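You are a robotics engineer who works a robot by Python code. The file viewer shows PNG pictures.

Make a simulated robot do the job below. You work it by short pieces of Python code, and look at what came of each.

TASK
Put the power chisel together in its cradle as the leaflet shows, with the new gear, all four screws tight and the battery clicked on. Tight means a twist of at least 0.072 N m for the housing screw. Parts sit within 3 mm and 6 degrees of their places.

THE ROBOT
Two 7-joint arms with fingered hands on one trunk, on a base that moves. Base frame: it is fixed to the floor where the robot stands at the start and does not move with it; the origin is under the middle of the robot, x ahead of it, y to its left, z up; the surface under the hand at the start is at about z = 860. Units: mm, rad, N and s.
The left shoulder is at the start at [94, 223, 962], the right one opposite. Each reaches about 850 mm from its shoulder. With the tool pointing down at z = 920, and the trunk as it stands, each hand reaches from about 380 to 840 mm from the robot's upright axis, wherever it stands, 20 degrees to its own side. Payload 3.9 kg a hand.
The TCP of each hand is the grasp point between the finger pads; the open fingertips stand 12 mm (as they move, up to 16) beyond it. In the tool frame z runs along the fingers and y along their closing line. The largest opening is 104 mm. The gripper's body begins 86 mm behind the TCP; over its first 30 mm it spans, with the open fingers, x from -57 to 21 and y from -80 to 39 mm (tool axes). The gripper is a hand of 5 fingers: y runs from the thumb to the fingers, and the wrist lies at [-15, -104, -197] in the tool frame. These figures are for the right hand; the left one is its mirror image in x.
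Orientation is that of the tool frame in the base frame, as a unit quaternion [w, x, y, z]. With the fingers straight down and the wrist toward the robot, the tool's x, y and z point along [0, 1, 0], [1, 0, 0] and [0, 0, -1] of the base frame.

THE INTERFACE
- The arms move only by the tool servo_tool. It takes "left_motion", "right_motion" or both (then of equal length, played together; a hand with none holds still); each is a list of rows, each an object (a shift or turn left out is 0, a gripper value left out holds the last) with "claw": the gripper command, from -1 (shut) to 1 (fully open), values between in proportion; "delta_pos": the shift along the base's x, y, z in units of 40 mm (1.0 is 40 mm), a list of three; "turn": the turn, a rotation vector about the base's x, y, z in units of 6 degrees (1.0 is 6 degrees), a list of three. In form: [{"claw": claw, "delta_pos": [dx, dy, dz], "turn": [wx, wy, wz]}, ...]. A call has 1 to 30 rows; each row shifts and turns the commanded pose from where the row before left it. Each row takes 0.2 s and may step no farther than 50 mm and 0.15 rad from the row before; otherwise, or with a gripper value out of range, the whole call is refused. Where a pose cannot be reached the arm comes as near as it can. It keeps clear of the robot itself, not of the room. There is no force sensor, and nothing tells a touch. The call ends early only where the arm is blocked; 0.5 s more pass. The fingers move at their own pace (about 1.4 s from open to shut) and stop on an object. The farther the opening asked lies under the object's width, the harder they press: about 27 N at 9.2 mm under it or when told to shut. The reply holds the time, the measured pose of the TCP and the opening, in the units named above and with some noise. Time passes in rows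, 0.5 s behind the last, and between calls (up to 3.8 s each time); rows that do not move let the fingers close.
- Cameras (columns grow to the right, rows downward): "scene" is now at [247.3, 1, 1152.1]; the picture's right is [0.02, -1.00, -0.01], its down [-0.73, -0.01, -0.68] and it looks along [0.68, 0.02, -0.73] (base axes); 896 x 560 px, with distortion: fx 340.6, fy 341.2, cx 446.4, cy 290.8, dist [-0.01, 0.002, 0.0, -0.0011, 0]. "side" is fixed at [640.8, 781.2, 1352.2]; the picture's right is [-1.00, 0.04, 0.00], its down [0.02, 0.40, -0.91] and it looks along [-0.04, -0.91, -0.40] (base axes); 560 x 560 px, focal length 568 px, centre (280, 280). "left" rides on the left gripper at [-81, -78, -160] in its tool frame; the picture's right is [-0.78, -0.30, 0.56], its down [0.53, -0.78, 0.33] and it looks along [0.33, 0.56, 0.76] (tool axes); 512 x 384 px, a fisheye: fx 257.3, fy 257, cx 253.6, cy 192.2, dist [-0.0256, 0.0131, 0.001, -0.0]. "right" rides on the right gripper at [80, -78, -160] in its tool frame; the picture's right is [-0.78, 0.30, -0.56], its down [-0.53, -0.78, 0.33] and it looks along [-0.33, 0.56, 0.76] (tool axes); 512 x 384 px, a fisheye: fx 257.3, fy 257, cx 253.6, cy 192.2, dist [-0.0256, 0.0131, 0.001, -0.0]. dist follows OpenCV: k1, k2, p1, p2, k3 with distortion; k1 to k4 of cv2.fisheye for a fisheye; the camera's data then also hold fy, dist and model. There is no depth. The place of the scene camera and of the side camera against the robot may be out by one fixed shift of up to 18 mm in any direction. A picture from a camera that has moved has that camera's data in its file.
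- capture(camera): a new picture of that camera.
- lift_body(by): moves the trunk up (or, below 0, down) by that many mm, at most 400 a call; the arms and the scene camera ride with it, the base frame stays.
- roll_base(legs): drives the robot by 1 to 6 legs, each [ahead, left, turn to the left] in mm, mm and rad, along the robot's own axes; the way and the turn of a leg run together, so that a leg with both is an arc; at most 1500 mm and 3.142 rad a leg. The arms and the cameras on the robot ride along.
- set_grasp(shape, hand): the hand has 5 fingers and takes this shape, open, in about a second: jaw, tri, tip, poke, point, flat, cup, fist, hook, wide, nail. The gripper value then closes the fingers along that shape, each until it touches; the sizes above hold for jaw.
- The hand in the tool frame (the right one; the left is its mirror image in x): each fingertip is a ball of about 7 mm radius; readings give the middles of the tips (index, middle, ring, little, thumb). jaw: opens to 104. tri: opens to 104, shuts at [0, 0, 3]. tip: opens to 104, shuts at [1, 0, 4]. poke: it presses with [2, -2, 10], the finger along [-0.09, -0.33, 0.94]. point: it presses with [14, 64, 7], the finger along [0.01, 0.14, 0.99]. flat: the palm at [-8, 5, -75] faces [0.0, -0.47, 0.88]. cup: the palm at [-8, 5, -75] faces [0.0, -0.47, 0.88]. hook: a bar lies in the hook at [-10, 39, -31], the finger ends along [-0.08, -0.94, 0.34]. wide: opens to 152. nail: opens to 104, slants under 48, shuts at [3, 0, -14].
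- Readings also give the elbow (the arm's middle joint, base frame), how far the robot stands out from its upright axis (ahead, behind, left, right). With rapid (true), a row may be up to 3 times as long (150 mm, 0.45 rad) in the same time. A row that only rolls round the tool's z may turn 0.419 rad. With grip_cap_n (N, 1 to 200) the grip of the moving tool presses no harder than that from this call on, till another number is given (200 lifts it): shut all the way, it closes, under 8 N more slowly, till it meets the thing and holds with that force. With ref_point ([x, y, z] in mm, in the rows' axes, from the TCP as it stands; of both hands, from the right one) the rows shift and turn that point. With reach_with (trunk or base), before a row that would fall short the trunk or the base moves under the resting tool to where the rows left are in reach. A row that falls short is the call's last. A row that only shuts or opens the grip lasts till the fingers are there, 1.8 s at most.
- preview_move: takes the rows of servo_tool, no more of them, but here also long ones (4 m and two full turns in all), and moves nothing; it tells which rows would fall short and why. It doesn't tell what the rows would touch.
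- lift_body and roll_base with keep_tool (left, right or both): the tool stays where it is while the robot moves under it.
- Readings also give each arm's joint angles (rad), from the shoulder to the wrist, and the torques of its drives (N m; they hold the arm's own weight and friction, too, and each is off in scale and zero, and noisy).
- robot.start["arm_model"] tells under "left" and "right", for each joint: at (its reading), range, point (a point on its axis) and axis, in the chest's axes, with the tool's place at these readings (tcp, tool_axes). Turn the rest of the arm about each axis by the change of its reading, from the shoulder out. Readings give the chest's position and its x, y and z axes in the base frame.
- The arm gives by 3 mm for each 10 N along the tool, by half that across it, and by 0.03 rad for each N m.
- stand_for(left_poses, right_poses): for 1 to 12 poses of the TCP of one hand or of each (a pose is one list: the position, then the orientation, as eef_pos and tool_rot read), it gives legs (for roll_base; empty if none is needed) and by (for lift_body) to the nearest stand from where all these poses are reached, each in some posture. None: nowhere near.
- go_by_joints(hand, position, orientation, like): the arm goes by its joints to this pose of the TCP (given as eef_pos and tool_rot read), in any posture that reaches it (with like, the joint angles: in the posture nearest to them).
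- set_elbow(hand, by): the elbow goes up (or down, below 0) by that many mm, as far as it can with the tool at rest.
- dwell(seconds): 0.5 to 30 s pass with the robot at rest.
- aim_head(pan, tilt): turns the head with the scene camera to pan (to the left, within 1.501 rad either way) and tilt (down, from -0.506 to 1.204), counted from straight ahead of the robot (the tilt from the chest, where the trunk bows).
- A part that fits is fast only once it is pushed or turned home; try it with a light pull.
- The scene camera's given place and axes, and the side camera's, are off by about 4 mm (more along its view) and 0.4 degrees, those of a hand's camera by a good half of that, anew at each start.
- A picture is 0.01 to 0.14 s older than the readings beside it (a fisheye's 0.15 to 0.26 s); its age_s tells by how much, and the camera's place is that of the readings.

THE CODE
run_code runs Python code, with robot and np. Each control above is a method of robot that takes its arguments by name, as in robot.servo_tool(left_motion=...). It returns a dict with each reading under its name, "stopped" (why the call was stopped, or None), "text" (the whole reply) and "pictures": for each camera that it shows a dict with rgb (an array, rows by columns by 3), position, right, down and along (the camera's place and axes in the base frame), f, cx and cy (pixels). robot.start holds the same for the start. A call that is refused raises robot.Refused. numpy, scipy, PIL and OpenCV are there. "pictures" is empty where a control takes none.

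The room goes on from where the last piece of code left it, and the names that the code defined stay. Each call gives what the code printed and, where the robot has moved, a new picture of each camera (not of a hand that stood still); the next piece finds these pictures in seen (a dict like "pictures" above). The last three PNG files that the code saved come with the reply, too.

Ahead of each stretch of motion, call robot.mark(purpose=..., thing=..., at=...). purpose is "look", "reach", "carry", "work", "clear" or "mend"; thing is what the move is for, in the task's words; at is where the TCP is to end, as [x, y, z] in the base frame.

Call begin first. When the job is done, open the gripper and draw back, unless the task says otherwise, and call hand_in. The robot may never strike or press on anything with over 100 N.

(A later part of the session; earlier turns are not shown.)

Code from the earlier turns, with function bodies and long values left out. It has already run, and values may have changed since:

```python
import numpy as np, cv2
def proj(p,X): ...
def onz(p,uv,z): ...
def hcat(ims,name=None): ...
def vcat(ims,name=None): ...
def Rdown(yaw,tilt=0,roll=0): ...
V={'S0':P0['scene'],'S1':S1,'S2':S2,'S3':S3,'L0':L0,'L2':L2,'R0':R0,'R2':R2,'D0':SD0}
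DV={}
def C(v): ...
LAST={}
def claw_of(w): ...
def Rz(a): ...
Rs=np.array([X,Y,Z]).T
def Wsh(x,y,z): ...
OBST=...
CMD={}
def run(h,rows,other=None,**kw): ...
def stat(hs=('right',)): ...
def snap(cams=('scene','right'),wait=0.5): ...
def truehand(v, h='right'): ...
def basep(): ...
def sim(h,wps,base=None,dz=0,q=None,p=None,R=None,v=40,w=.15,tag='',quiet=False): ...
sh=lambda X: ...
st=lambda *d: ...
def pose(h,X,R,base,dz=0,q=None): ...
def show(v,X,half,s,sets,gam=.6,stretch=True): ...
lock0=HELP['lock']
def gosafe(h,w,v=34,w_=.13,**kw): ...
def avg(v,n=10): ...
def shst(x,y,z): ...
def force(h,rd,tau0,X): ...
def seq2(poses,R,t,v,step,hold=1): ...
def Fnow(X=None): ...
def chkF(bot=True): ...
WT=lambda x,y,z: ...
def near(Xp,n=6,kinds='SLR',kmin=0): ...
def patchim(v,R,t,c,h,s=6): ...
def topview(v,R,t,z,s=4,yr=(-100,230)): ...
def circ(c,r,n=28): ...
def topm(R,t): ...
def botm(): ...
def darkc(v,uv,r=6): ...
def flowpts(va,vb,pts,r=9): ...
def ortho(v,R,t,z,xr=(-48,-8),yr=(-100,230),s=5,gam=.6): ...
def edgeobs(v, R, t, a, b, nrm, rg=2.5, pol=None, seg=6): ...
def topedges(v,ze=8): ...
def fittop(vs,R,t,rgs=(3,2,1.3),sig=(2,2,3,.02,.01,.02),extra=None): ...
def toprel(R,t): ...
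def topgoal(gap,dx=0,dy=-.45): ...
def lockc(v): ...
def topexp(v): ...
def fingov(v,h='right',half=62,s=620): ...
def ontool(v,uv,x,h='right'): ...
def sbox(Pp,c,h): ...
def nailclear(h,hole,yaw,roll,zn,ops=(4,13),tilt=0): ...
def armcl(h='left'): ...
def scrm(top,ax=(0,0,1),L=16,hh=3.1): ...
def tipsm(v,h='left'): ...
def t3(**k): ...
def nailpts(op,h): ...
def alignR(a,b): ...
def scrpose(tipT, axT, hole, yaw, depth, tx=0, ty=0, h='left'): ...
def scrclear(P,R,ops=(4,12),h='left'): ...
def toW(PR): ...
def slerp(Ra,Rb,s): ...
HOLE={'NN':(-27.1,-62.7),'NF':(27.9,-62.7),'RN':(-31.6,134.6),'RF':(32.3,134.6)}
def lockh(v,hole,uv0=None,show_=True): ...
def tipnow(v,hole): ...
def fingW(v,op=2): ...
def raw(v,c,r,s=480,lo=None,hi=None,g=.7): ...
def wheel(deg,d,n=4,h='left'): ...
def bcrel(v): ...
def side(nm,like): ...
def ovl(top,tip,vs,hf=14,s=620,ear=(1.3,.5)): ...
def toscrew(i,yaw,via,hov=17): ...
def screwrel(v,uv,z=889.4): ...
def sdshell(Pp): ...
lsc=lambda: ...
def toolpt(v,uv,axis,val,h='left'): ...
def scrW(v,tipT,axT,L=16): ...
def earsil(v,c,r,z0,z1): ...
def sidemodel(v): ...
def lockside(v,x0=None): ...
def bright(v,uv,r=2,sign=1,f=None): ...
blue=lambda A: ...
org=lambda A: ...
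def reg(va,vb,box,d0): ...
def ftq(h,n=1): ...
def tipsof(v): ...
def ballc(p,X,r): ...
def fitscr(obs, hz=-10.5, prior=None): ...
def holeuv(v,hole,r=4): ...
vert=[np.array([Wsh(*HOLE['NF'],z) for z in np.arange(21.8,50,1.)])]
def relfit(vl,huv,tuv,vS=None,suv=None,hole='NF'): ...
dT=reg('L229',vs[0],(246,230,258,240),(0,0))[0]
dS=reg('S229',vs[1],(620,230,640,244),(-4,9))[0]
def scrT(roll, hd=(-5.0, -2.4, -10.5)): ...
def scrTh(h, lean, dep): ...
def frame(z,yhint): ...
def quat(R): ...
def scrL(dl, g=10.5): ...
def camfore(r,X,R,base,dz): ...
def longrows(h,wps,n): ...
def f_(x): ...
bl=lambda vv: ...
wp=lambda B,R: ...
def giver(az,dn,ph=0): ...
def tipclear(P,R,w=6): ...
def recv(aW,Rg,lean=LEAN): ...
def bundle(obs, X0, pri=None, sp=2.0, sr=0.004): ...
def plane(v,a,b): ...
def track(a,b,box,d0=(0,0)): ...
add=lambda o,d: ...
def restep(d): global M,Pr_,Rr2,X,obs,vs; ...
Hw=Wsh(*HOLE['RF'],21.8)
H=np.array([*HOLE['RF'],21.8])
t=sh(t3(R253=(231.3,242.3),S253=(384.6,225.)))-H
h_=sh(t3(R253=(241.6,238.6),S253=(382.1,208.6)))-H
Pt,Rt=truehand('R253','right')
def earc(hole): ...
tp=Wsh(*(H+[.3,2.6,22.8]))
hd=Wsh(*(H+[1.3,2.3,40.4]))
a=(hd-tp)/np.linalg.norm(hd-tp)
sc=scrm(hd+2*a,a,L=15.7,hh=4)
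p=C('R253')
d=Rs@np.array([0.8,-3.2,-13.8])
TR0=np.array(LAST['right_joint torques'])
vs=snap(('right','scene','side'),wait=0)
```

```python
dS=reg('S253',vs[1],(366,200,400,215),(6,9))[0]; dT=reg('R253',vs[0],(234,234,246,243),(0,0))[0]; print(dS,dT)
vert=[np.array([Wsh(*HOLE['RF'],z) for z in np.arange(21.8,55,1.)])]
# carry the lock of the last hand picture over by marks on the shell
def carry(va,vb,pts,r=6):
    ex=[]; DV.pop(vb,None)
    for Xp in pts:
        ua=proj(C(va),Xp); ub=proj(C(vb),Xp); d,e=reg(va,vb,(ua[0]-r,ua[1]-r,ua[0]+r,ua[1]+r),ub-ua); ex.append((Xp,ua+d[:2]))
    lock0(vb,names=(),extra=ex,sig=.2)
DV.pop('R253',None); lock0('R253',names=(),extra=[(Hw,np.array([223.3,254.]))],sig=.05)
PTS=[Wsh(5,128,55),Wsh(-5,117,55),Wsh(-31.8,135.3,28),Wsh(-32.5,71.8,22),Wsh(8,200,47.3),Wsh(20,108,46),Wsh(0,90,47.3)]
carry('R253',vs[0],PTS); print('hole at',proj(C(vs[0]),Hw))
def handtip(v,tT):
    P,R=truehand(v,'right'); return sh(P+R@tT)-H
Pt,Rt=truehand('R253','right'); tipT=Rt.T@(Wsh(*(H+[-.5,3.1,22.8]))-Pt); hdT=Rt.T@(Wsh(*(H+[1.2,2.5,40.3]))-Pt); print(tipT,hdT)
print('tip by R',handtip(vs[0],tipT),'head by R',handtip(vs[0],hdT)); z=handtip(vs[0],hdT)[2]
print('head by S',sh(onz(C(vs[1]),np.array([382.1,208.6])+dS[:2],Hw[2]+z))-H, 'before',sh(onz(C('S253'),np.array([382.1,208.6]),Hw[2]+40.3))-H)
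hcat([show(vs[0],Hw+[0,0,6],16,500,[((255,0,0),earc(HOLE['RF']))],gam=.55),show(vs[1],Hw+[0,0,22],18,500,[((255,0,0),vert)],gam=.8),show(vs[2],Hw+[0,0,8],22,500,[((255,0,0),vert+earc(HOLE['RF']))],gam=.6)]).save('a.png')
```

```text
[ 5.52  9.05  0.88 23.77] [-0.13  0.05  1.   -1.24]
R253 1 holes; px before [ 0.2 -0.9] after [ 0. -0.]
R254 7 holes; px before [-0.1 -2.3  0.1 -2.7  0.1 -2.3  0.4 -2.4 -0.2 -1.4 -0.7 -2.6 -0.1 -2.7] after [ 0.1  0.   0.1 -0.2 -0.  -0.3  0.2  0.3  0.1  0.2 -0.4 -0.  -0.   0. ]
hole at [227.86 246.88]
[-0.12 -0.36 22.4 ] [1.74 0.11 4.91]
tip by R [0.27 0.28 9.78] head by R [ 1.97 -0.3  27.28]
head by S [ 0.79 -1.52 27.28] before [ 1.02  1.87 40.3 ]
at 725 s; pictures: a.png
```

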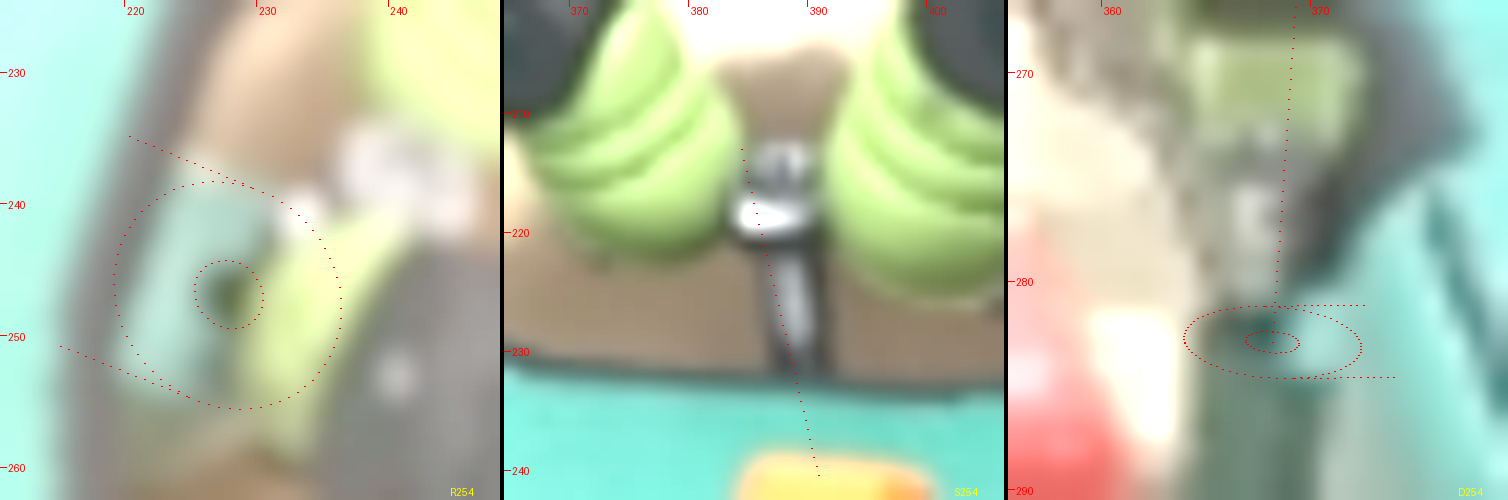

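```python
def lookRF(prev):
    vs=snap(('right','scene','side'),wait=0)
    for v in vs: avg(v,10)
    lockc(vs[1]); carry(prev,vs[0],PTS); t=handtip(vs[0],tipT); hd=handtip(vs[0],hdT)
    u0=proj(C(vs[1]),Wsh(*(H+hd))); dS=reg('S253',vs[1],(368,200,398,211),u0-[382.1,208.6])[0]; dT=reg('R253',vs[0],(236,234,246,243),(0,0))[0]
    print('tip by R',t.round(2),'head by R',hd.round(2),'pinch by S',(sh(onz(C(vs[1]),np.array([382.1,208.6])+dS[:2],Hw[2]+hd[2]))-H).round(2),'slip',dT[:2],'open',LAST['right_opening'],'F',force('right',LAST,TR0,Hw)[0].round(1))
    hcat([show(vs[0],Hw+[0,0,6],16,500,[((255,0,0),earc(HOLE['RF']))],gam=.55),show(vs[1],Hw+[0,0,18],18,500,[((255,0,0),vert)],gam=.8),show(vs[2],Hw+[0,0,8],22,500,[((255,0,0),vert+earc(HOLE['RF']))],gam=.6)]).save('a.png')
    return vs
run('right',[st(0,0,-3),st(0,0,-2.5),st(0,0,-1.5)])
vs=lookRF('R254')
```

```text
views ['R255', 'S255', 'D255']
S255 2 holes; px before [-0.1 -0.  -0.2 -0.2] after [-0.  0. -0. -0.]
[-0.04 -0.02  0.03 -0.    0.    0.  ]
R255 7 holes; px before [-0.2  1.7  0.2  1.5 -0.2  1.6 -0.   1.7  0.   1.2  0.2  1.4  0.2  2.1] after [-0.2  0.1  0.2 -0.2 -0.1  0.1 -0.  -0.1  0.   0.   0.1 -0.2  0.1  0.3]
tip by R [ 0.53 -0.52  2.07] head by R [ 2.21 -1.09 19.57] pinch by S [ 1.11 -1.98 19.57] slip [-0.1   0.04] open 1.2 F [0.  0.3 0.2]
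at 726 s; pictures: scene, right, side, a.png
```

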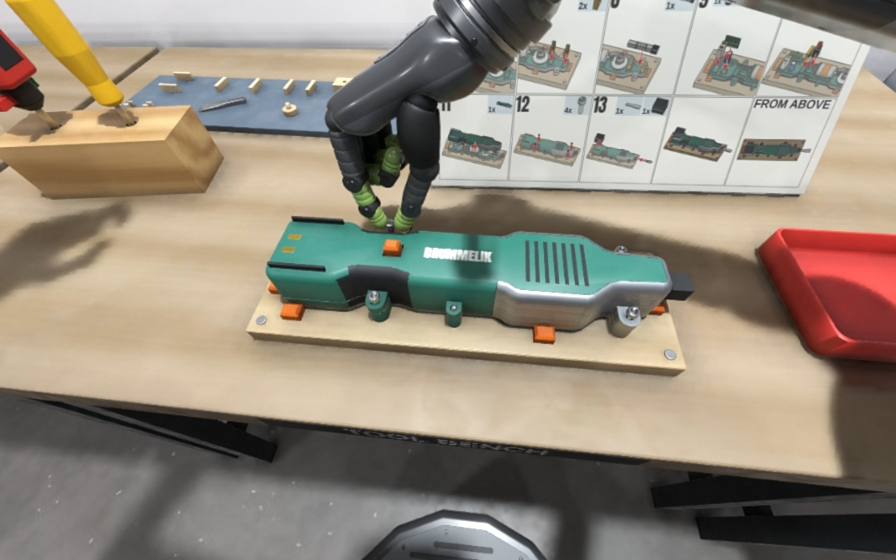

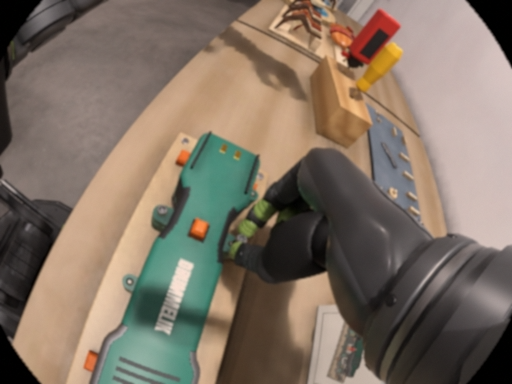

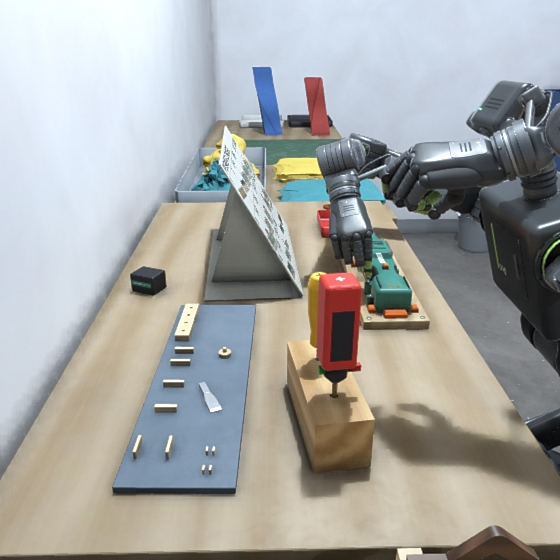

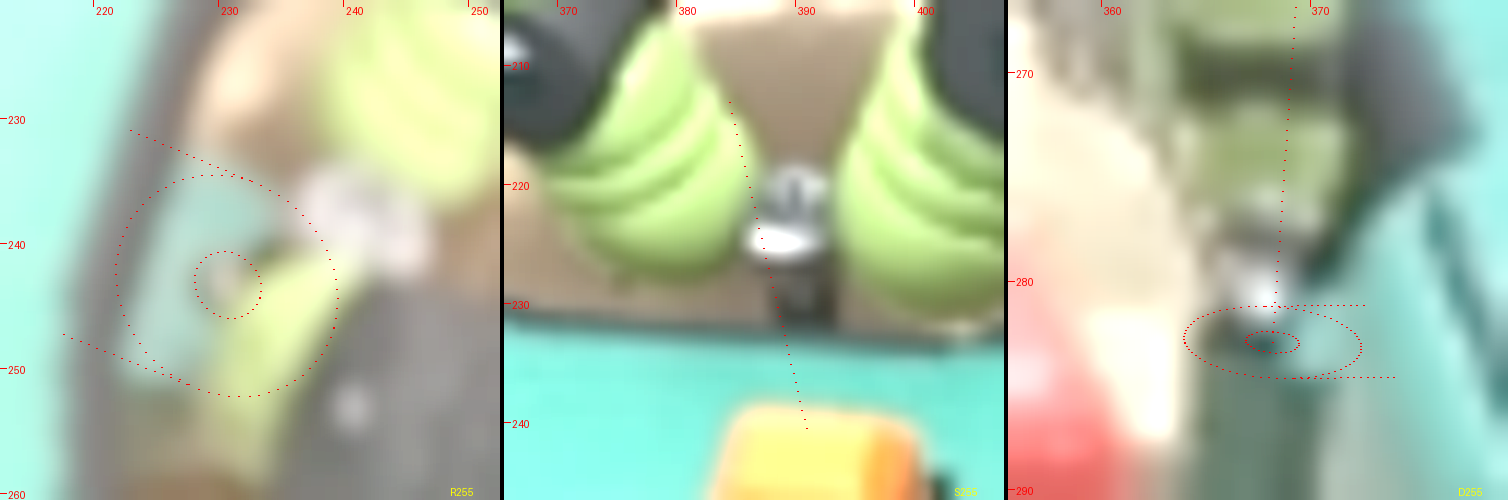

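```python
run('right',[shst(-.4,1.0,-.6),shst(0,0,-.8)])
vs=lookRF('R255')
```

```text
views ['R256', 'S256', 'D256']
S256 2 holes; px before [-0.1 -0.  -0.2 -0. ] after [-0. -0. -0. -0.]
[-0.04 -0.    0.01 -0.    0.   -0.  ]
R256 7 holes; px before [ 2.4 -0.8  2.2 -0.8  1.7 -0.8  1.5 -0.5  1.9 -0.9  2.1 -0.8  1.9 -0.7] after [ 0.3  0.1  0.   0.  -0.   0.1 -0.   0.1 -0.  -0.  -0.1 -0.1 -0.1 -0.1]
tip by R [-0.14 -0.04  1.61] head by R [ 1.55 -0.61 19.12] pinch by S [-0.62 -1.67 19.12] slip [-0.23 -0.03] open 1.2 F [ 0.1 -0.3  0.5]
at 727 s; pictures: scene, side, a.png
```

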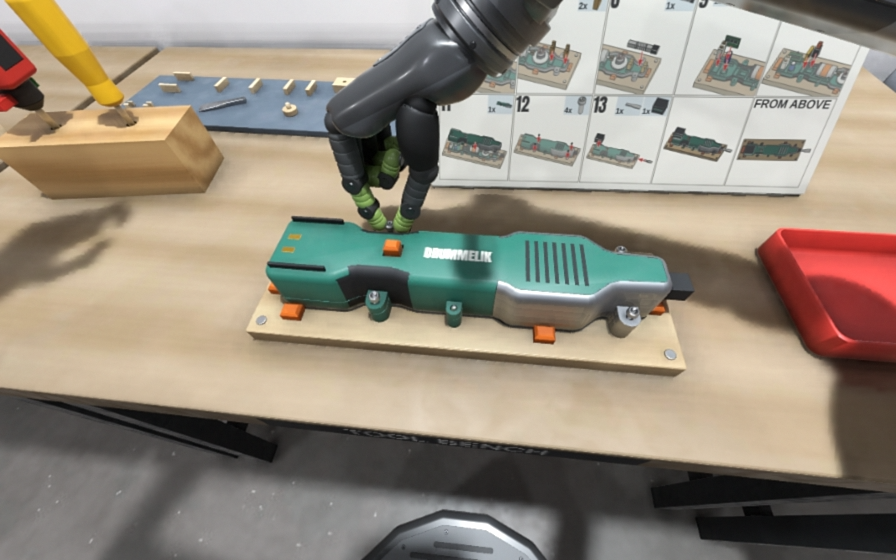

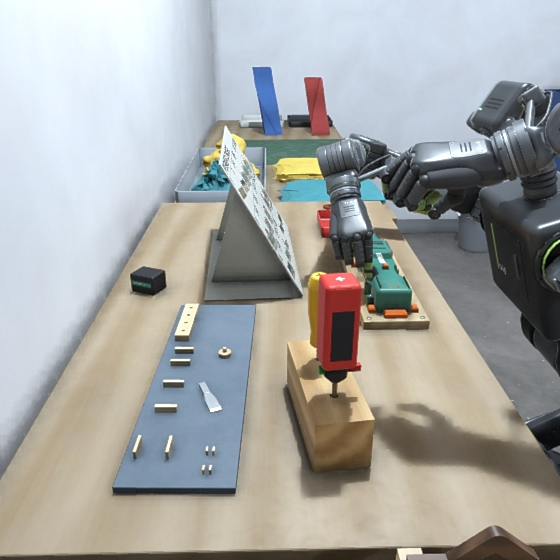

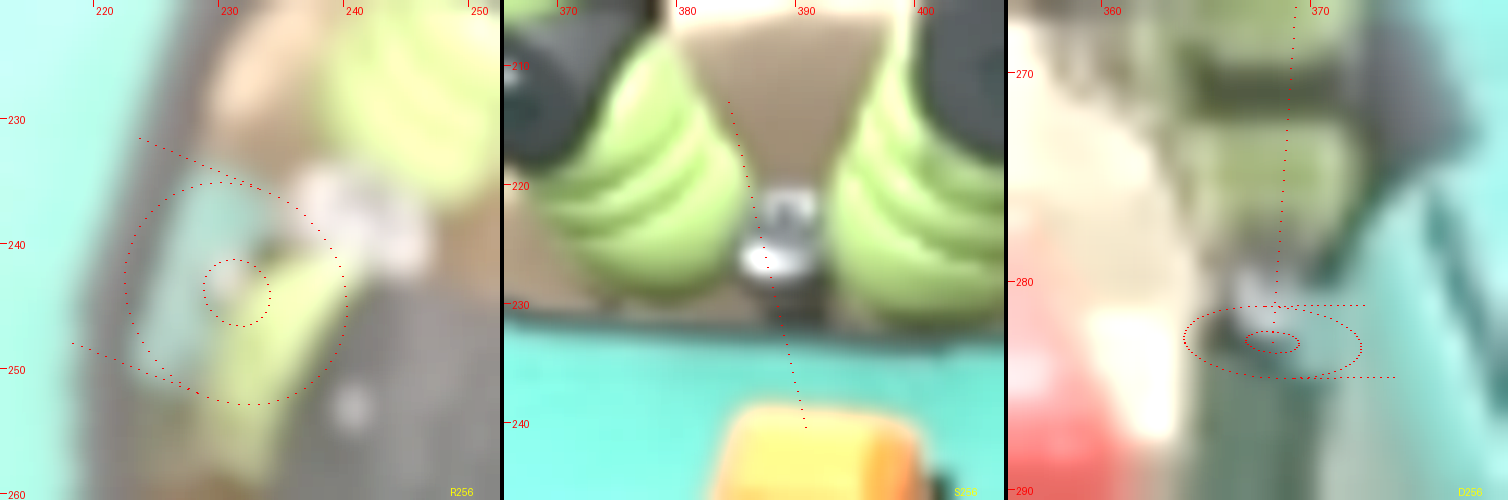

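```python
run('right',[shst(0.1,0.1,-1.2),shst(0,0,-1.1)])
vs=lookRF('R256')
```

```text
views ['R257', 'S257', 'D257']
S257 2 holes; px before [ 0.1 -0.1 -0.2 -0.2] after [ 0. -0. -0. -0.]
[-0.01 -0.03  0.11 -0.    0.    0.  ]
R257 7 holes; px before [3.2 1.  3.2 1.  2.5 0.7 2.8 1.3 2.6 0.2 3.4 1.  3.4 1.4] after [-0.1  0.1 -0.  -0.  -0.  -0.1  0.1 -0.1 -0.  -0.1  0.   0.   0.1  0.1]
tip by R [-0.34  1.   -1.52] head by R [ 1.36  0.41 15.98] pinch by S [-0.16 -0.53 15.98] slip [-0.08  0.04] open 1.2 F [ 0.1 -0.1  0.4]
at 728 s; pictures: scene, side, a.png
```

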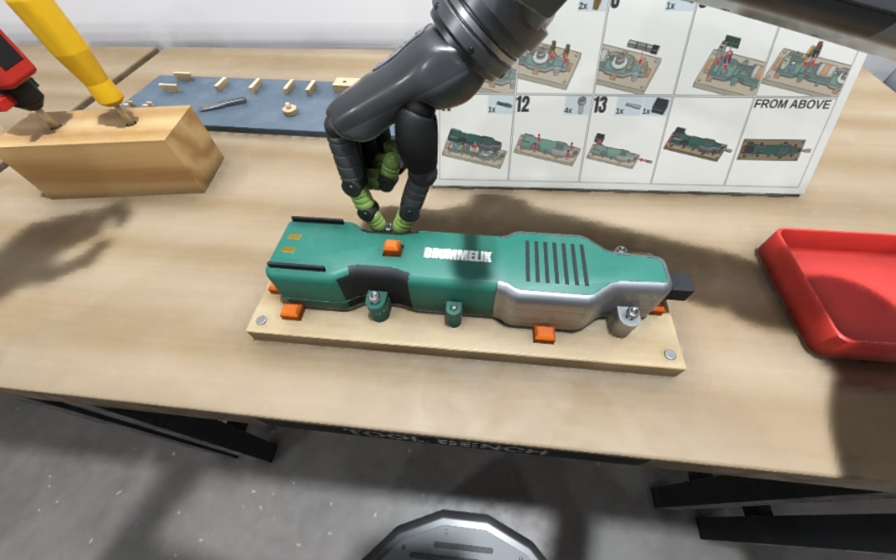

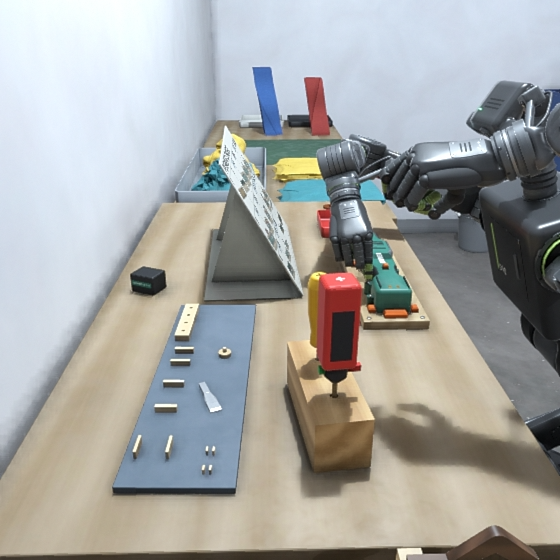

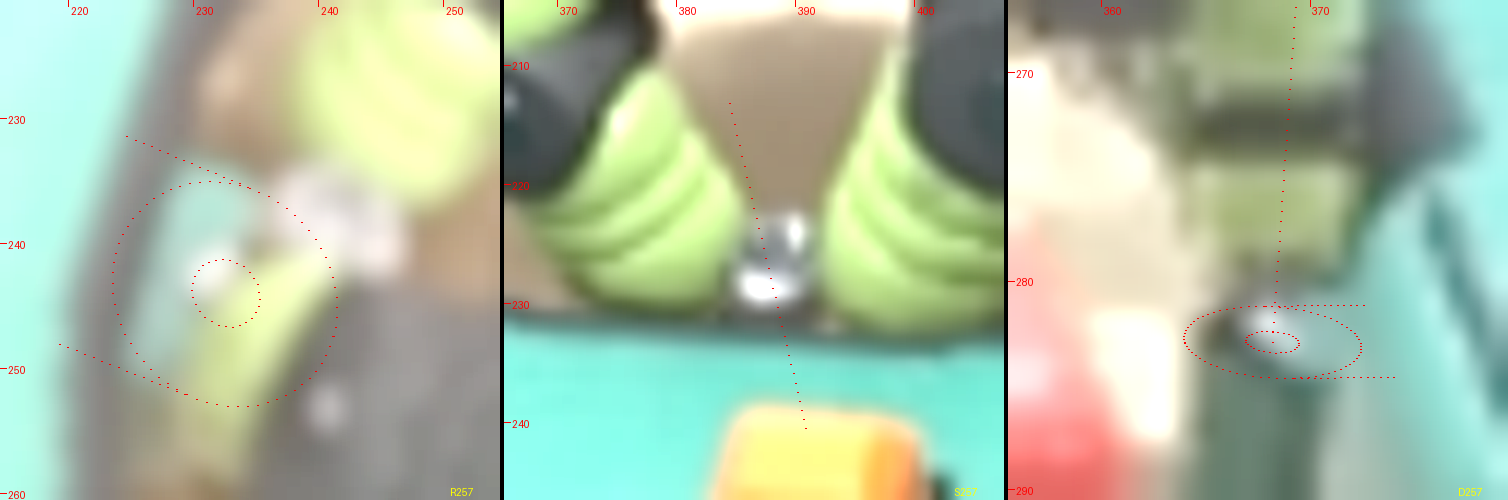

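```python
run('right',[shst(0,-.4,-1.8),shst(0,0,-1.7)])
vs=lookRF('R257')
```

```text
views ['R258', 'S258', 'D258']
S258 2 holes; px before [ 0.1 -0.1 -0.2 -0.2] after [ 0. -0. -0. -0.]
[-0.01 -0.03  0.11 -0.    0.    0.  ]
R258 7 holes; px before [-0.5 -2.2 -0.7 -2.3 -0.2 -1.8 -0.7 -1.8 -0.6 -1.6 -0.7 -2.  -0.7 -2. ] after [ 0.1 -0.1 -0.1 -0.2  0.3  0.1 -0.1  0.1 -0.1  0.  -0.1  0.  -0.   0.1]
tip by R [ 0.06  0.1  -5.09] head by R [ 1.72 -0.47 12.41] pinch by S [-0.4  -1.95 12.41] slip [-0.   -0.02] open 1.2 F [-0.1 -0.6  0.1]
at 728 s; pictures: scene, right, side, a.png
```

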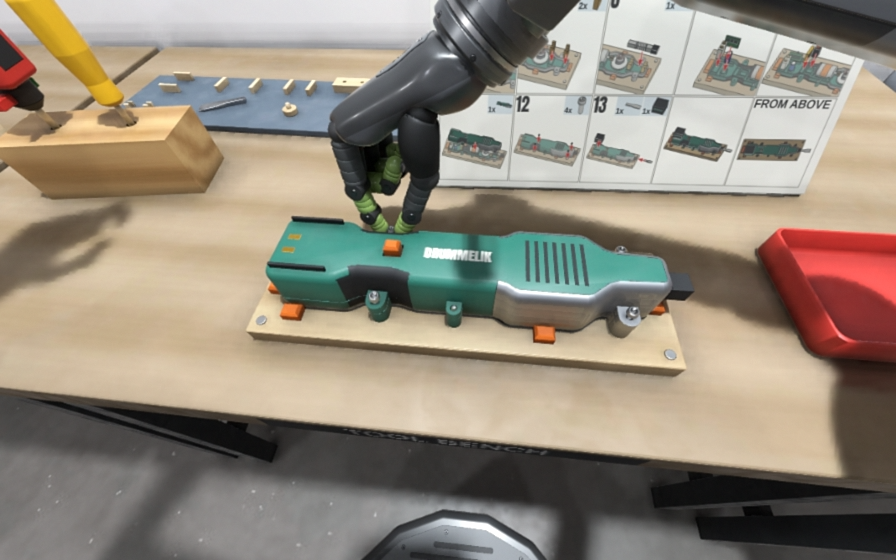

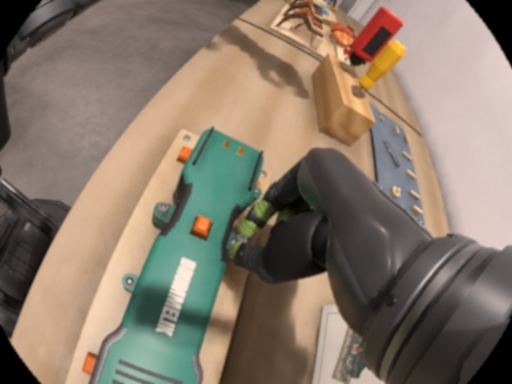

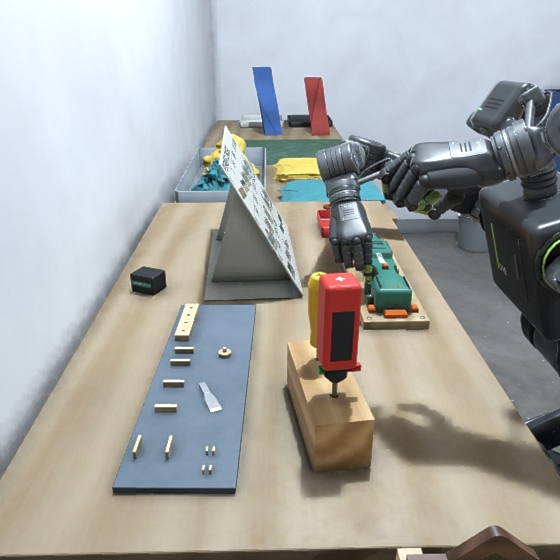

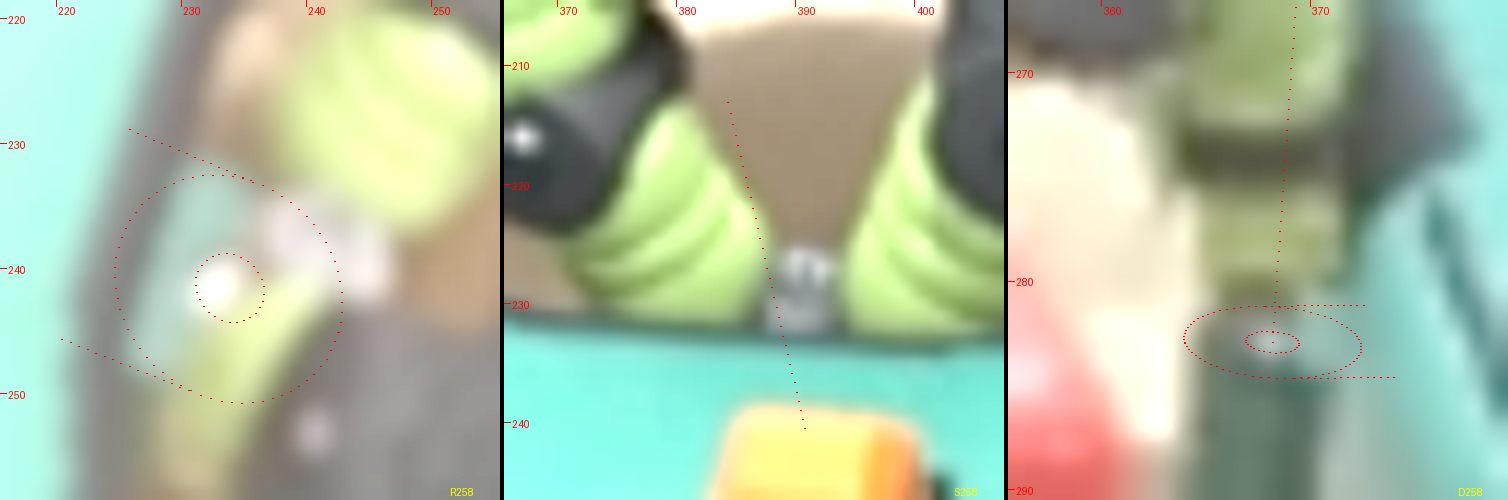

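```python
Ro=Rdown(88,-35,0); Po=np.array([500,-345,985.]); PR_,RR=CMD['right']
robot.mark(purpose='clear',thing='housing screw 4',at=[float(a) for a in Po])
w=[(PR_+[10,-3,50],RR,None),(PR_+[35,-80,68],slerp(RR,Ro,.5),None),(Po,Ro,None)]; sim('right',w)
run('right',[{'claw':claw_of(12)},st(.5,0,5),st(2,0,12)],grip_cap_n=20)
gosafe('right',w,v=32,w_=.12)
vs=snap(('right','scene','side','left'),wait=0)
for v in vs: avg(v,10)
hcat([show(vs[0],Hw+[0,0,6],25,500,[],gam=.55),show(vs[1],Hw+[0,0,14],22,500,[],gam=.8),show(vs[2],Hw+[0,0,8],25,500,[],gam=.6)]).save('a.png')
```

```text
rows 6 ikerr 0.000 margin (0.42, 5, 5) {'tool': (21, 'tips', 0)} q [ 1.84  0.88 -1.14  1.71  2.44 -1.   -0.79] elbow [ 307. -736.  966.]
rows 8 err [-0.67  1.76 -0.53] [-0.19  0.15 -0.1 ] meas-cmd [-0.67  1.76 -0.53] [-0.19  0.15 -0.1 ]
views ['R259', 'S259', 'D259', 'L259']
at 732 s; pictures: scene, right, side, a.png
```

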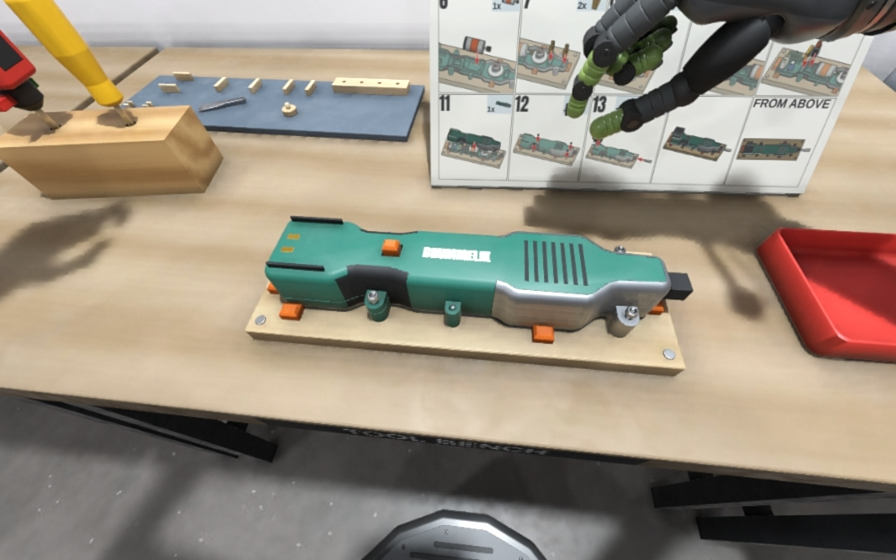

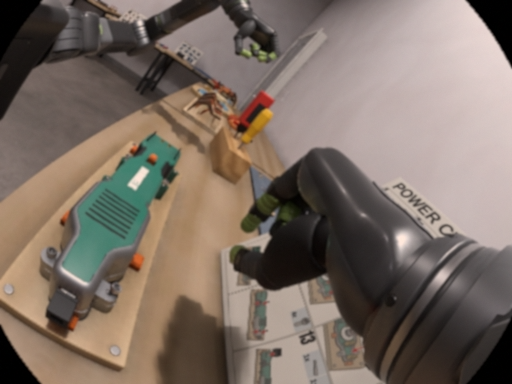

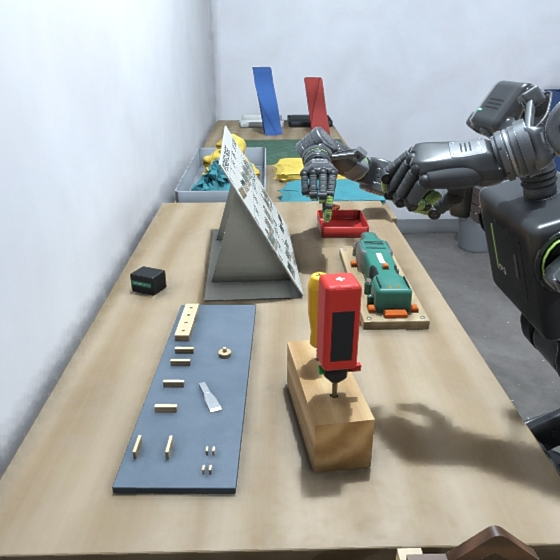

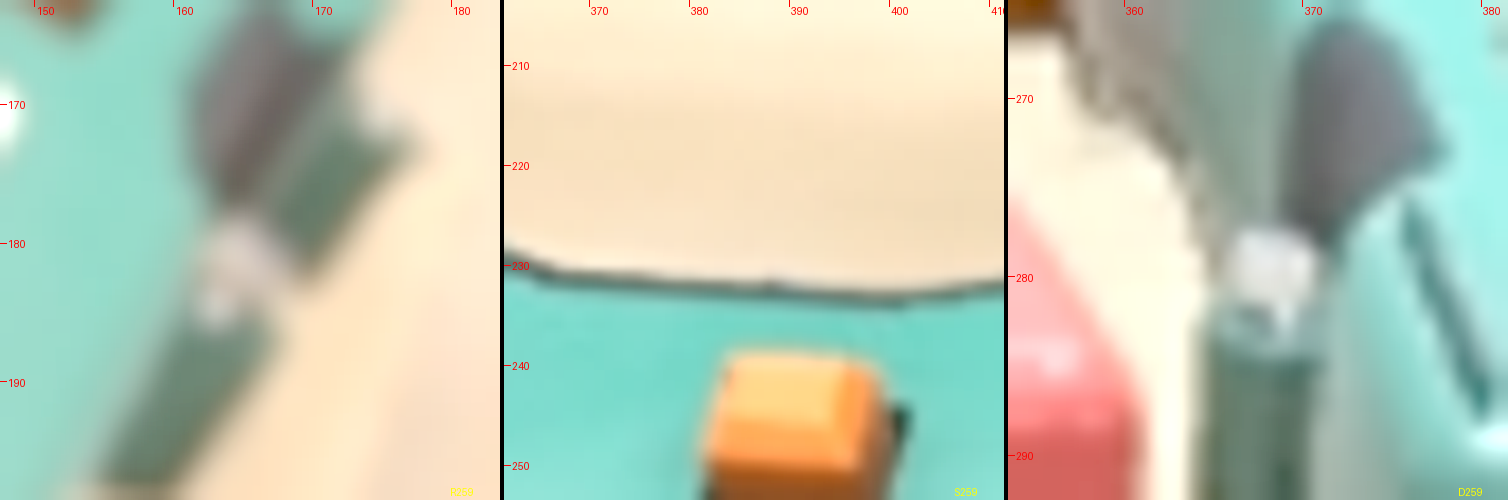

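```python
Dc=np.array([553.5,208,1000.]); cand=[]
for k in V:
    try:
        p=C(k); d=Dc-p['position']; dist=np.linalg.norm(d); uv=proj(p,Dc); hh,ww=p['rgb'].shape[:2]
        if d@p['along']>0.45*dist and 20<uv[0]<ww-20 and 20<uv[1]<hh-20: cand.append((round(p['f']/dist,2),k,uv.round().tolist()))
    except Exception as e: pass
cand.sort(reverse=True); print(cand[:24])
ims=[show(k,Dc,110,380,[],gam=.8,stretch=False) for _,k,_2 in cand[:7]]+[show('D259',Dc,110,380,[],gam=.8,stretch=False)]
vcat([hcat(ims[:4]),hcat(ims[4:8])]).save('a.png')
```

```text
[(np.float64(1.85), 'R136', [24.0, 300.0]), (np.float64(1.72), 'R137', [32.0, 293.0]), (np.float64(1.08), 'S166', [21.0, 201.0]), (np.float64(1.08), 'S165', [21.0, 201.0]), (np.float64(0.93), 'L180', [93.0, 97.0]), (np.float64(0.9), 'L179', [124.0, 117.0]), (np.float64(0.87), 'S0', [233.0, 156.0]), (np.float64(0.84), 'L181', [159.0, 141.0]), (np.float64(0.83), 'D99', [337.0, 343.0]), (np.float64(0.83), 'D82', [337.0, 343.0]), (np.float64(0.83), 'D81', [337.0, 343.0]), (np.float64(0.83), 'D64', [337.0, 343.0]), (np.float64(0.83), 'D63', [337.0, 343.0]), (np.float64(0.83), 'D62', [337.0, 343.0]), (np.float64(0.83), 'D60', [337.0, 343.0]), (np.float64(0.83), 'D58', [337.0, 343.0]), (np.float64(0.83), 'D259', [337.0, 343.0]), (np.float64(0.83), 'D258', [337.0, 343.0]), (np.float64(0.83), 'D257', [337.0, 343.0]), (np.float64(0.83), 'D256', [337.0, 343.0]), (np.float64(0.83), 'D255', [337.0, 343.0]), (np.float64(0.83), 'D254', [337.0, 343.0]), (np.float64(0.83), 'D253', [337.0, 343.0]), (np.float64(0.83), 'D247', [337.0, 343.0])]
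at 732 s; pictures: a.png
```

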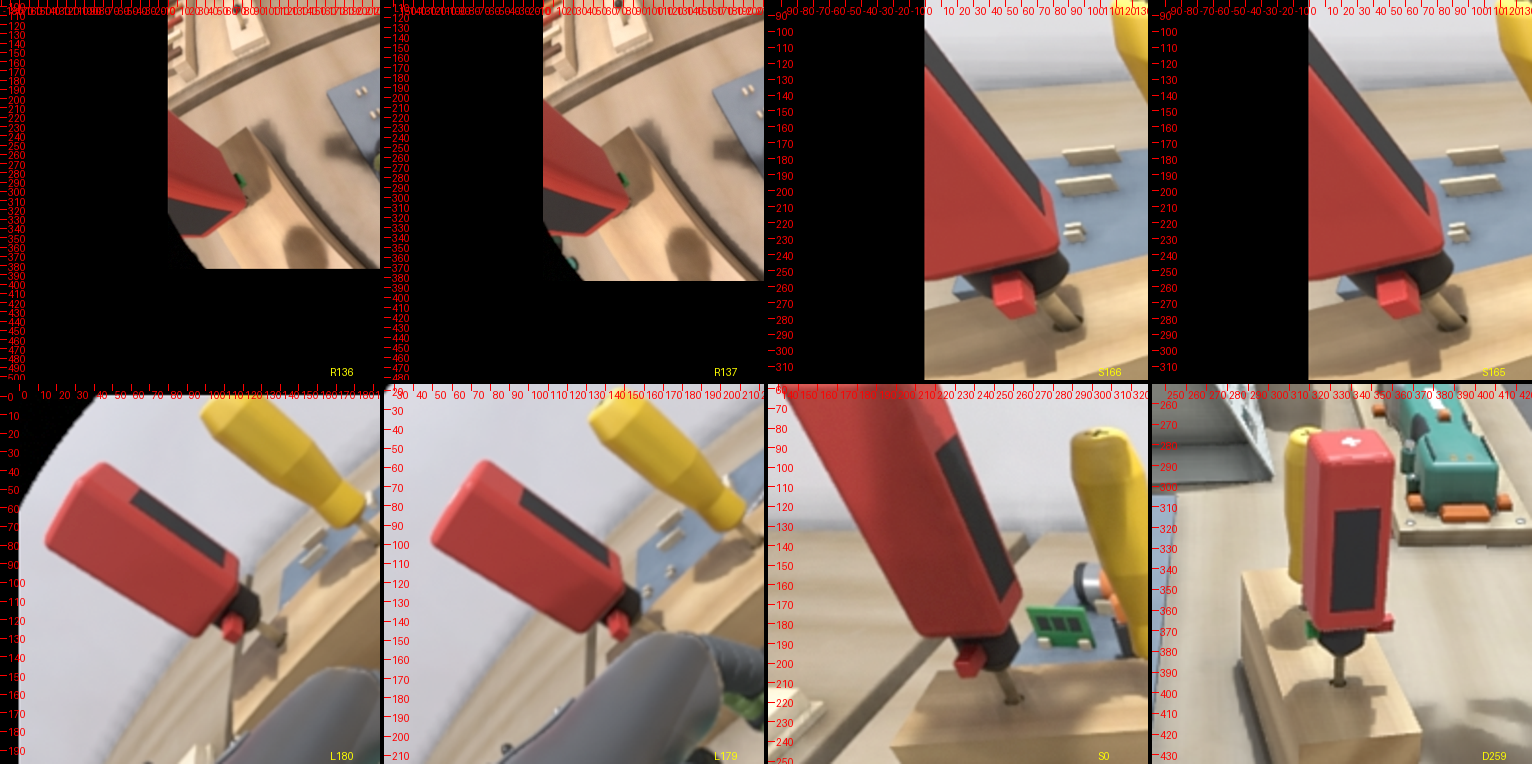

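```python
def boxc(c,wx,wy,z0,z1,yaw=0):
    Rr=Rz(yaw); cs=[np.array([c[0],c[1],0])+Rr@np.array([sx*wx/2,sy*wy/2,0]) for sx,sy in((1,1),(1,-1),(-1,-1),(-1,1))]; o=[]
    for i in range(4):
        a,b=cs[i],cs[(i+1)%4]
        for z in(z0,z1): o.append(np.array([a+(b-a)*s+[0,0,z] for s in np.linspace(0,1,25)]))
        o.append(np.array([a+[0,0,z] for z in np.linspace(z0,z1,50)]))
    return o
cv=boxc((553.5,208.5),40,40,975,1085)+[np.array([[553.5,208.5,z] for z in np.arange(900,975,2.)])]
ims=[show(k,Dc+[0,0,10],100,500,[((0,255,255),cv)],gam=.8,stretch=False) for k in('L180','L179','S0','D259','L181','R253')]
vcat([hcat(ims[:3]),hcat(ims[3:])]).save('a.png')
print(V['L180']['left_P'],C('L180')['position'],C('S0')['position'],C('L181')['position'])
```

```text
[397.35 142.07 882.67] [ 317.88   68.53 1045.55] [ 252.34    4.21 1141.67] [ 319.38   69.23 1142.15]
at 732 s; pictures: a.png
```

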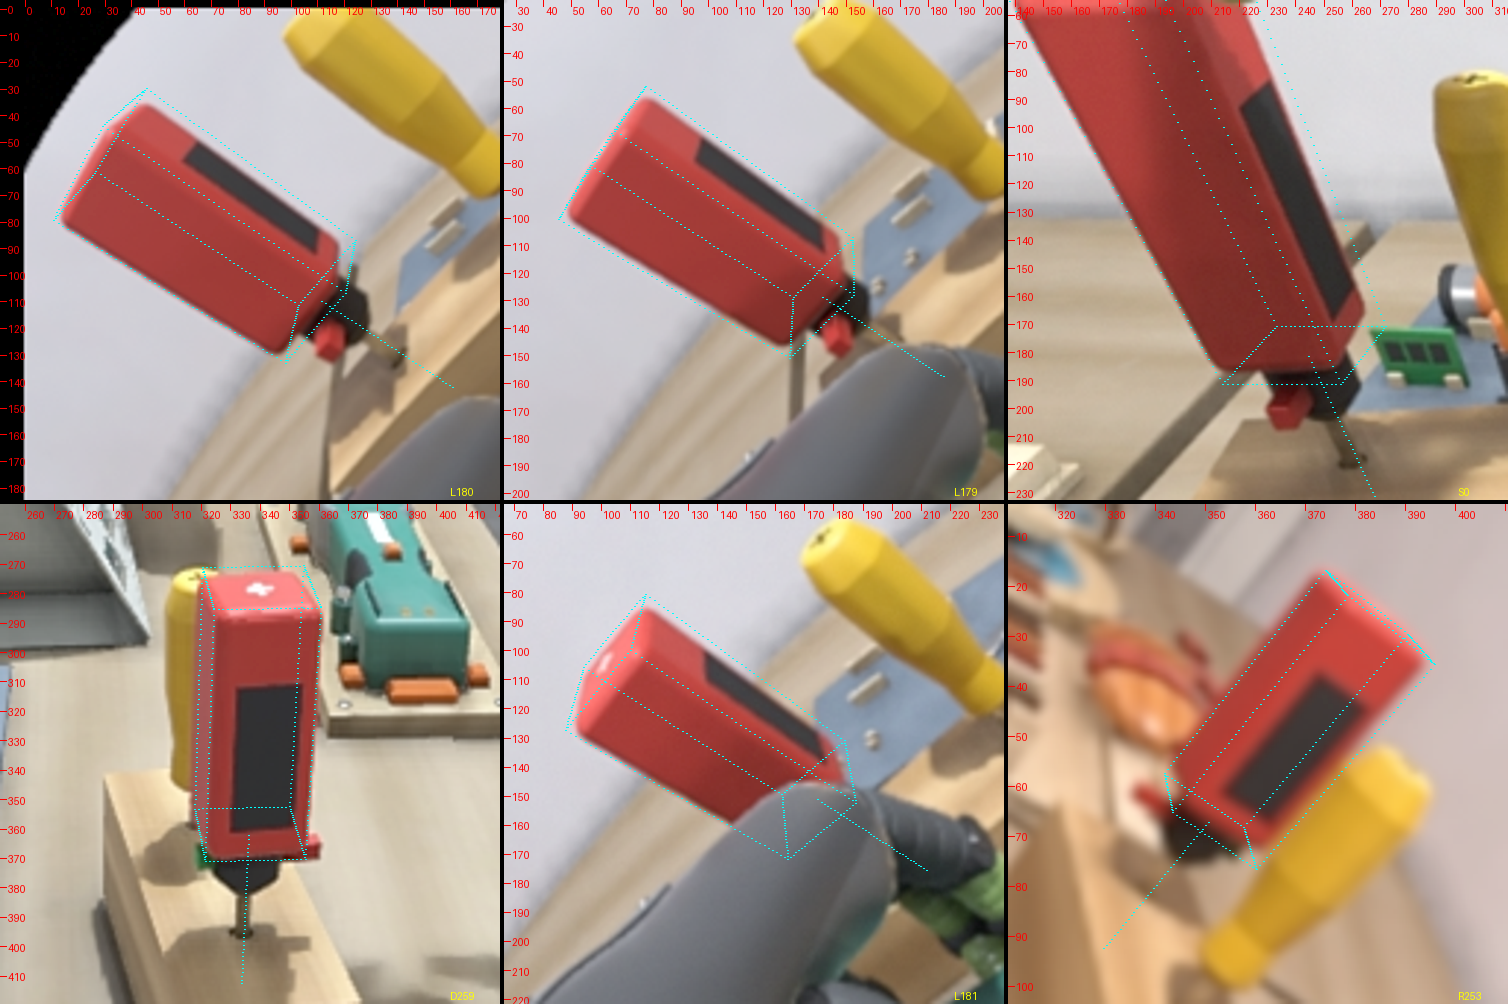

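```python
def Rside(az,dn=0):
    z=Rz(az)@np.array([np.cos(np.radians(dn)),0,-np.sin(np.radians(dn))]); return frame(z,Rz(az)@np.array([0,1.,0]))
HW={k:Wsh(*HOLE[k],21.8) for k in HOLE}; print({k:v.round(1) for k,v in HW.items()}, C('S259')['position'])
OB=dict(OBST); OBST.pop('rdrv')
qL=np.array(LAST['left_joint angles']); Sp=C('S259')['position']
def rep(X_,R_0,base,dz,q):
    r=pose('left',X_,R_0,base,dz=dz,q=q); cam=np.array(X_)+R_0@np.array([-81,-78,-160.]); hd=Sp+np.r_[np.array(base)-basep()[:2],dz]
    return r,'e%.2f m%.2f j%d cl%d%s el%s J6 %.2f hd%d'%(r['e'],r['m'],r['j'],r['cl'][0],r['cl'][1][0],r['el'].round().astype(int).tolist(),r['q'][5],np.linalg.norm(cam-hd))
for base,dz in(((-8,-273),0),((-8,-273),120),((-110,-273),0),((-110,-273),120)):
    print(base,dz)
    for dn in(0,20):
        r,s=rep((553.5,208.5,1035),Rside(4,dn),base,dz,qL); print('  pick dn',dn,s); q0=r['q']
        for az in(-60,-90,-115):
            print('    az',az,' | '.join(k+' '+rep(HW[k]+[0,0,141],Rside(az,dn),base,dz,q0)[1] for k in('RN','NN')))
    r,s=rep((553.5,208.5,1035),Rdown(94-180),base,dz,qL); print('  top',s)
    for az in(-60,-90): print('    top yaw',az,' | '.join(k+' '+rep(HW[k]+[0,0,141],Rdown(az),base,dz,np.array(V['L229']['rd']['left_joint angles']))[1] for k in('RN','NN')))
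OBST.update(OB)
```

```text
{'NN': array([ 374.1, -381.7,  899.8]), 'NF': array([ 429.4, -382.2,  899.8]), 'RN': array([ 373.1, -183.6,  899.8]), 'RF': array([ 437.1, -184.4,  899.8])} [ 232.72 -260.08 1127.95]
(-8, -273) 0
  pick dn 0 e0.00 m0.00 j7 cl51b el[130, 277, 974] J6 -1.46 hd415
    az -60 RN e0.34 m0.00 j1 cl59t el[167, 240, 1097] J6 -0.80 hd176 | NN e0.04 m0.00 j6 cl19t el[413, -50, 984] J6 -2.01 hd22
    az -90 RN e0.08 m0.00 j4 cl49t el[138, 276, 973] J6 -0.23 hd245 | NN e0.00 m0.01 j7 cl49t el[381, 94, 981] J6 -1.10 hd76
    az -115 RN e0.00 m0.00 j5 cl48t el[174, 268, 961] J6 -0.46 hd290 | NN e0.00 m0.03 j7 cl48t el[348, 144, 1010] J6 -0.23 hd151
  pick dn 20 e0.00 m0.38 j4 cl57y el[150, 273, 987] J6 -1.60 hd436
    az -60 RN e0.18 m0.00 j4 cl84t el[194, 224, 1110] J6 -1.20 hd151 | NN e0.00 m0.00 j6 cl82t el[396, -49, 1070] J6 -2.01 hd70
    az -90 RN e0.00 m0.00 j4 cl74t el[154, 271, 1001] J6 -0.64 hd214 | NN e0.00 m0.12 j4 cl73t el[335, 104, 1111] J6 -0.95 hd78
    az -115 RN e0.00 m0.28 j4 cl73t el[183, 263, 1004] J6 -0.66 hd256 | NN e0.00 m0.33 j4 cl74t el[338, 136, 1063] J6 -0.42 hd133
  top e0.09 m0.00 j5 cl61y el[291, 155, 1119] J6 -2.01 hd594
    top yaw -60 RN e0.00 m0.43 j1 cl157t el[269, 181, 1109] J6 -1.35 hd131 | NN e0.00 m0.34 j1 cl157t el[318, 14, 1185] J6 -1.14 hd123
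    top yaw -90 RN e0.00 m0.55 j6 cl157t el[306, 166, 1079] J6 -1.46 hd181 | NN e0.00 m0.55 j1 cl158t el[360, 6, 1134] J6 -1.24 hd105
(-8, -273) 120
  pick dn 0 e0.15 m0.00 j3 cl51b el[73, 276, 1030] J6 -1.26 hd436
    az -60 RN e0.44 m0.00 j3 cl59t el[83, 279, 1050] J6 -0.22 hd216 | NN e0.00 m0.03 j4 cl57t el[137, -117, 765] J6 -1.27 hd128
    az -90 RN e0.09 m0.00 j3 cl49t el[149, 273, 1106] J6 0.32 hd275 | NN e0.00 m0.01 j4 cl49t el[362, 101, 985] J6 -1.03 hd147
    az -115 RN e0.00 m0.12 j7 cl48t el[168, 269, 1062] J6 0.44 hd316 | NN e0.00 m0.24 j7 cl48t el[342, 143, 1006] J6 -0.22 hd197
  pick dn 20 e0.00 m0.10 j7 cl57y el[132, 277, 1088] J6 -1.48 hd442
    az -60 RN e0.39 m0.00 j1 cl84t el[194, 209, 1255] J6 -0.65 hd163 | NN e0.05 m0.00 j6 cl82t el[414, -47, 1078] J6 -2.01 hd94
    az -90 RN e0.11 m0.00 j4 cl74t el[144, 275, 1080] J6 -0.36 hd223 | NN e0.00 m0.00 j4 cl73t el[377, 86, 1151] J6 -1.08 hd100
    az -115 RN e0.00 m0.18 j4 cl73t el[170, 270, 1084] J6 -0.48 hd264 | NN e0.00 m0.00 j7 cl74t el[347, 127, 1177] J6 -0.25 hd147
  top e0.00 m0.03 j6 cl61y el[296, 197, 1144] J6 -1.98 hd592
    top yaw -60 RN e0.00 m0.22 j4 cl157t el[270, 205, 1181] J6 -1.12 hd118 | NN e0.00 m0.46 j1 cl157t el[346, 17, 1271] J6 -0.92 hd110
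    top yaw -90 RN e0.00 m0.39 j4 cl157t el[298, 195, 1145] J6 -1.23 hd173 | NN e0.00 m0.66 j4 cl158t el[382, 24, 1204] J6 -1.01 hd89
(-110, -273) 0
  pick dn 0 e0.00 m0.00 j7 cl51b el[112, 254, 977] J6 -1.36 hd466
    az -60 RN e0.07 m0.00 j4 cl59t el[149, 234, 996] J6 -1.03 hd201 | NN e0.00 m0.00 j7 cl57t el[306, 11, 980] J6 -1.65 hd100
    az -90 RN e0.00 m0.23 j4 cl49t el[94, 260, 996] J6 -0.13 hd289 | NN e0.00 m0.03 j7 cl49t el[267, 117, 990] J6 -0.71 hd171
    az -115 RN e0.00 m0.03 j5 cl48t el[144, 238, 955] J6 -0.59 hd351 | NN e0.00 m0.20 j7 cl48t el[255, 124, 1031] J6 0.10 hd248
  pick dn 20 e0.00 m0.39 j7 cl57y el[124, 246, 1004] J6 -1.46 hd492
    az -60 RN e0.00 m0.03 j4 cl84t el[152, 224, 1035] J6 -1.21 hd189 | NN e0.00 m0.09 j7 cl82t el[282, 19, 1081] J6 -1.58 hd135
    az -90 RN e0.00 m0.30 j4 cl74t el[112, 251, 1007] J6 -0.57 hd263 | NN e0.00 m0.40 j4 cl73t el[260, 108, 1047] J6 -0.81 hd173
    az -115 RN e0.00 m0.39 j5 cl73t el[153, 232, 994] J6 -0.77 hd318 | NN e0.00 m0.68 j4 cl74t el[263, 114, 1025] J6 -0.49 hd231
  top e0.34 m0.00 j4 cl61y el[236, 106, 1106] J6 -2.01 hd641
    top yaw -60 RN e0.00 m0.54 j1 cl157t el[204, 152, 1102] J6 -1.36 hd185 | NN e0.00 m0.47 j1 cl157t el[247, -6, 1154] J6 -1.19 hd180
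    top yaw -90 RN e0.00 m0.46 j6 cl157t el[236, 128, 1077] J6 -1.54 hd236 | NN e0.00 m0.53 j2 cl158t el[274, -26, 1113] J6 -1.36 hd184
(-110, -273) 120
  pick dn 0 e0.00 m0.05 j7 cl51b el[103, 238, 972] J6 -1.30 hd484
    az -60 RN e0.08 m0.00 j4 cl59t el[123, 224, 961] J6 -0.93 hd237 | NN e0.00 m0.23 j4 cl57t el[238, -4, 878] J6 -1.46 hd161
    az -90 RN e0.00 m0.22 j4 cl49t el[88, 257, 1016] J6 -0.08 hd315 | NN e0.00 m0.31 j4 cl49t el[234, 100, 928] J6 -0.67 hd213
    az -115 RN e0.00 m0.00 j7 cl48t el[137, 241, 1051] J6 0.57 hd372 | NN e0.00 m0.54 j7 cl48t el[260, 126, 1046] J6 0.09 hd279
  pick dn 20 e0.00 m0.10 j7 cl57y el[115, 253, 1096] J6 -1.37 hd497
    az -60 RN e0.09 m0.00 j4 cl84t el[155, 226, 1143] J6 -1.01 hd199 | NN e0.00 m0.02 j7 cl82t el[306, 10, 1103] J6 -1.65 hd149
    az -90 RN e0.00 m0.20 j4 cl74t el[100, 258, 1109] J6 -0.27 hd270 | NN e0.00 m0.25 j7 cl73t el[269, 111, 1119] J6 -0.75 hd183
    az -115 RN e0.00 m0.26 j5 cl73t el[139, 242, 1087] J6 -0.58 hd324 | NN e0.00 m0.56 j3 cl74t el[256, 106, 1183] J6 0.07 hd240
  top e0.24 m0.00 j4 cl61y el[251, 117, 1178] J6 -2.01 hd640
    top yaw -60 RN e0.00 m0.56 j4 cl157t el[203, 179, 1171] J6 -1.13 hd176 | NN e0.00 m0.61 j1 cl157t el[270, 12, 1231] J6 -0.97 hd172
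    top yaw -90 RN e0.00 m0.69 j6 cl157t el[231, 160, 1140] J6 -1.32 hd230 | NN e0.00 m0.63 j2 cl158t el[294, 4, 1176] J6 -1.14 hd176
at 732 s; pictures: none, as the robot has not moved
```

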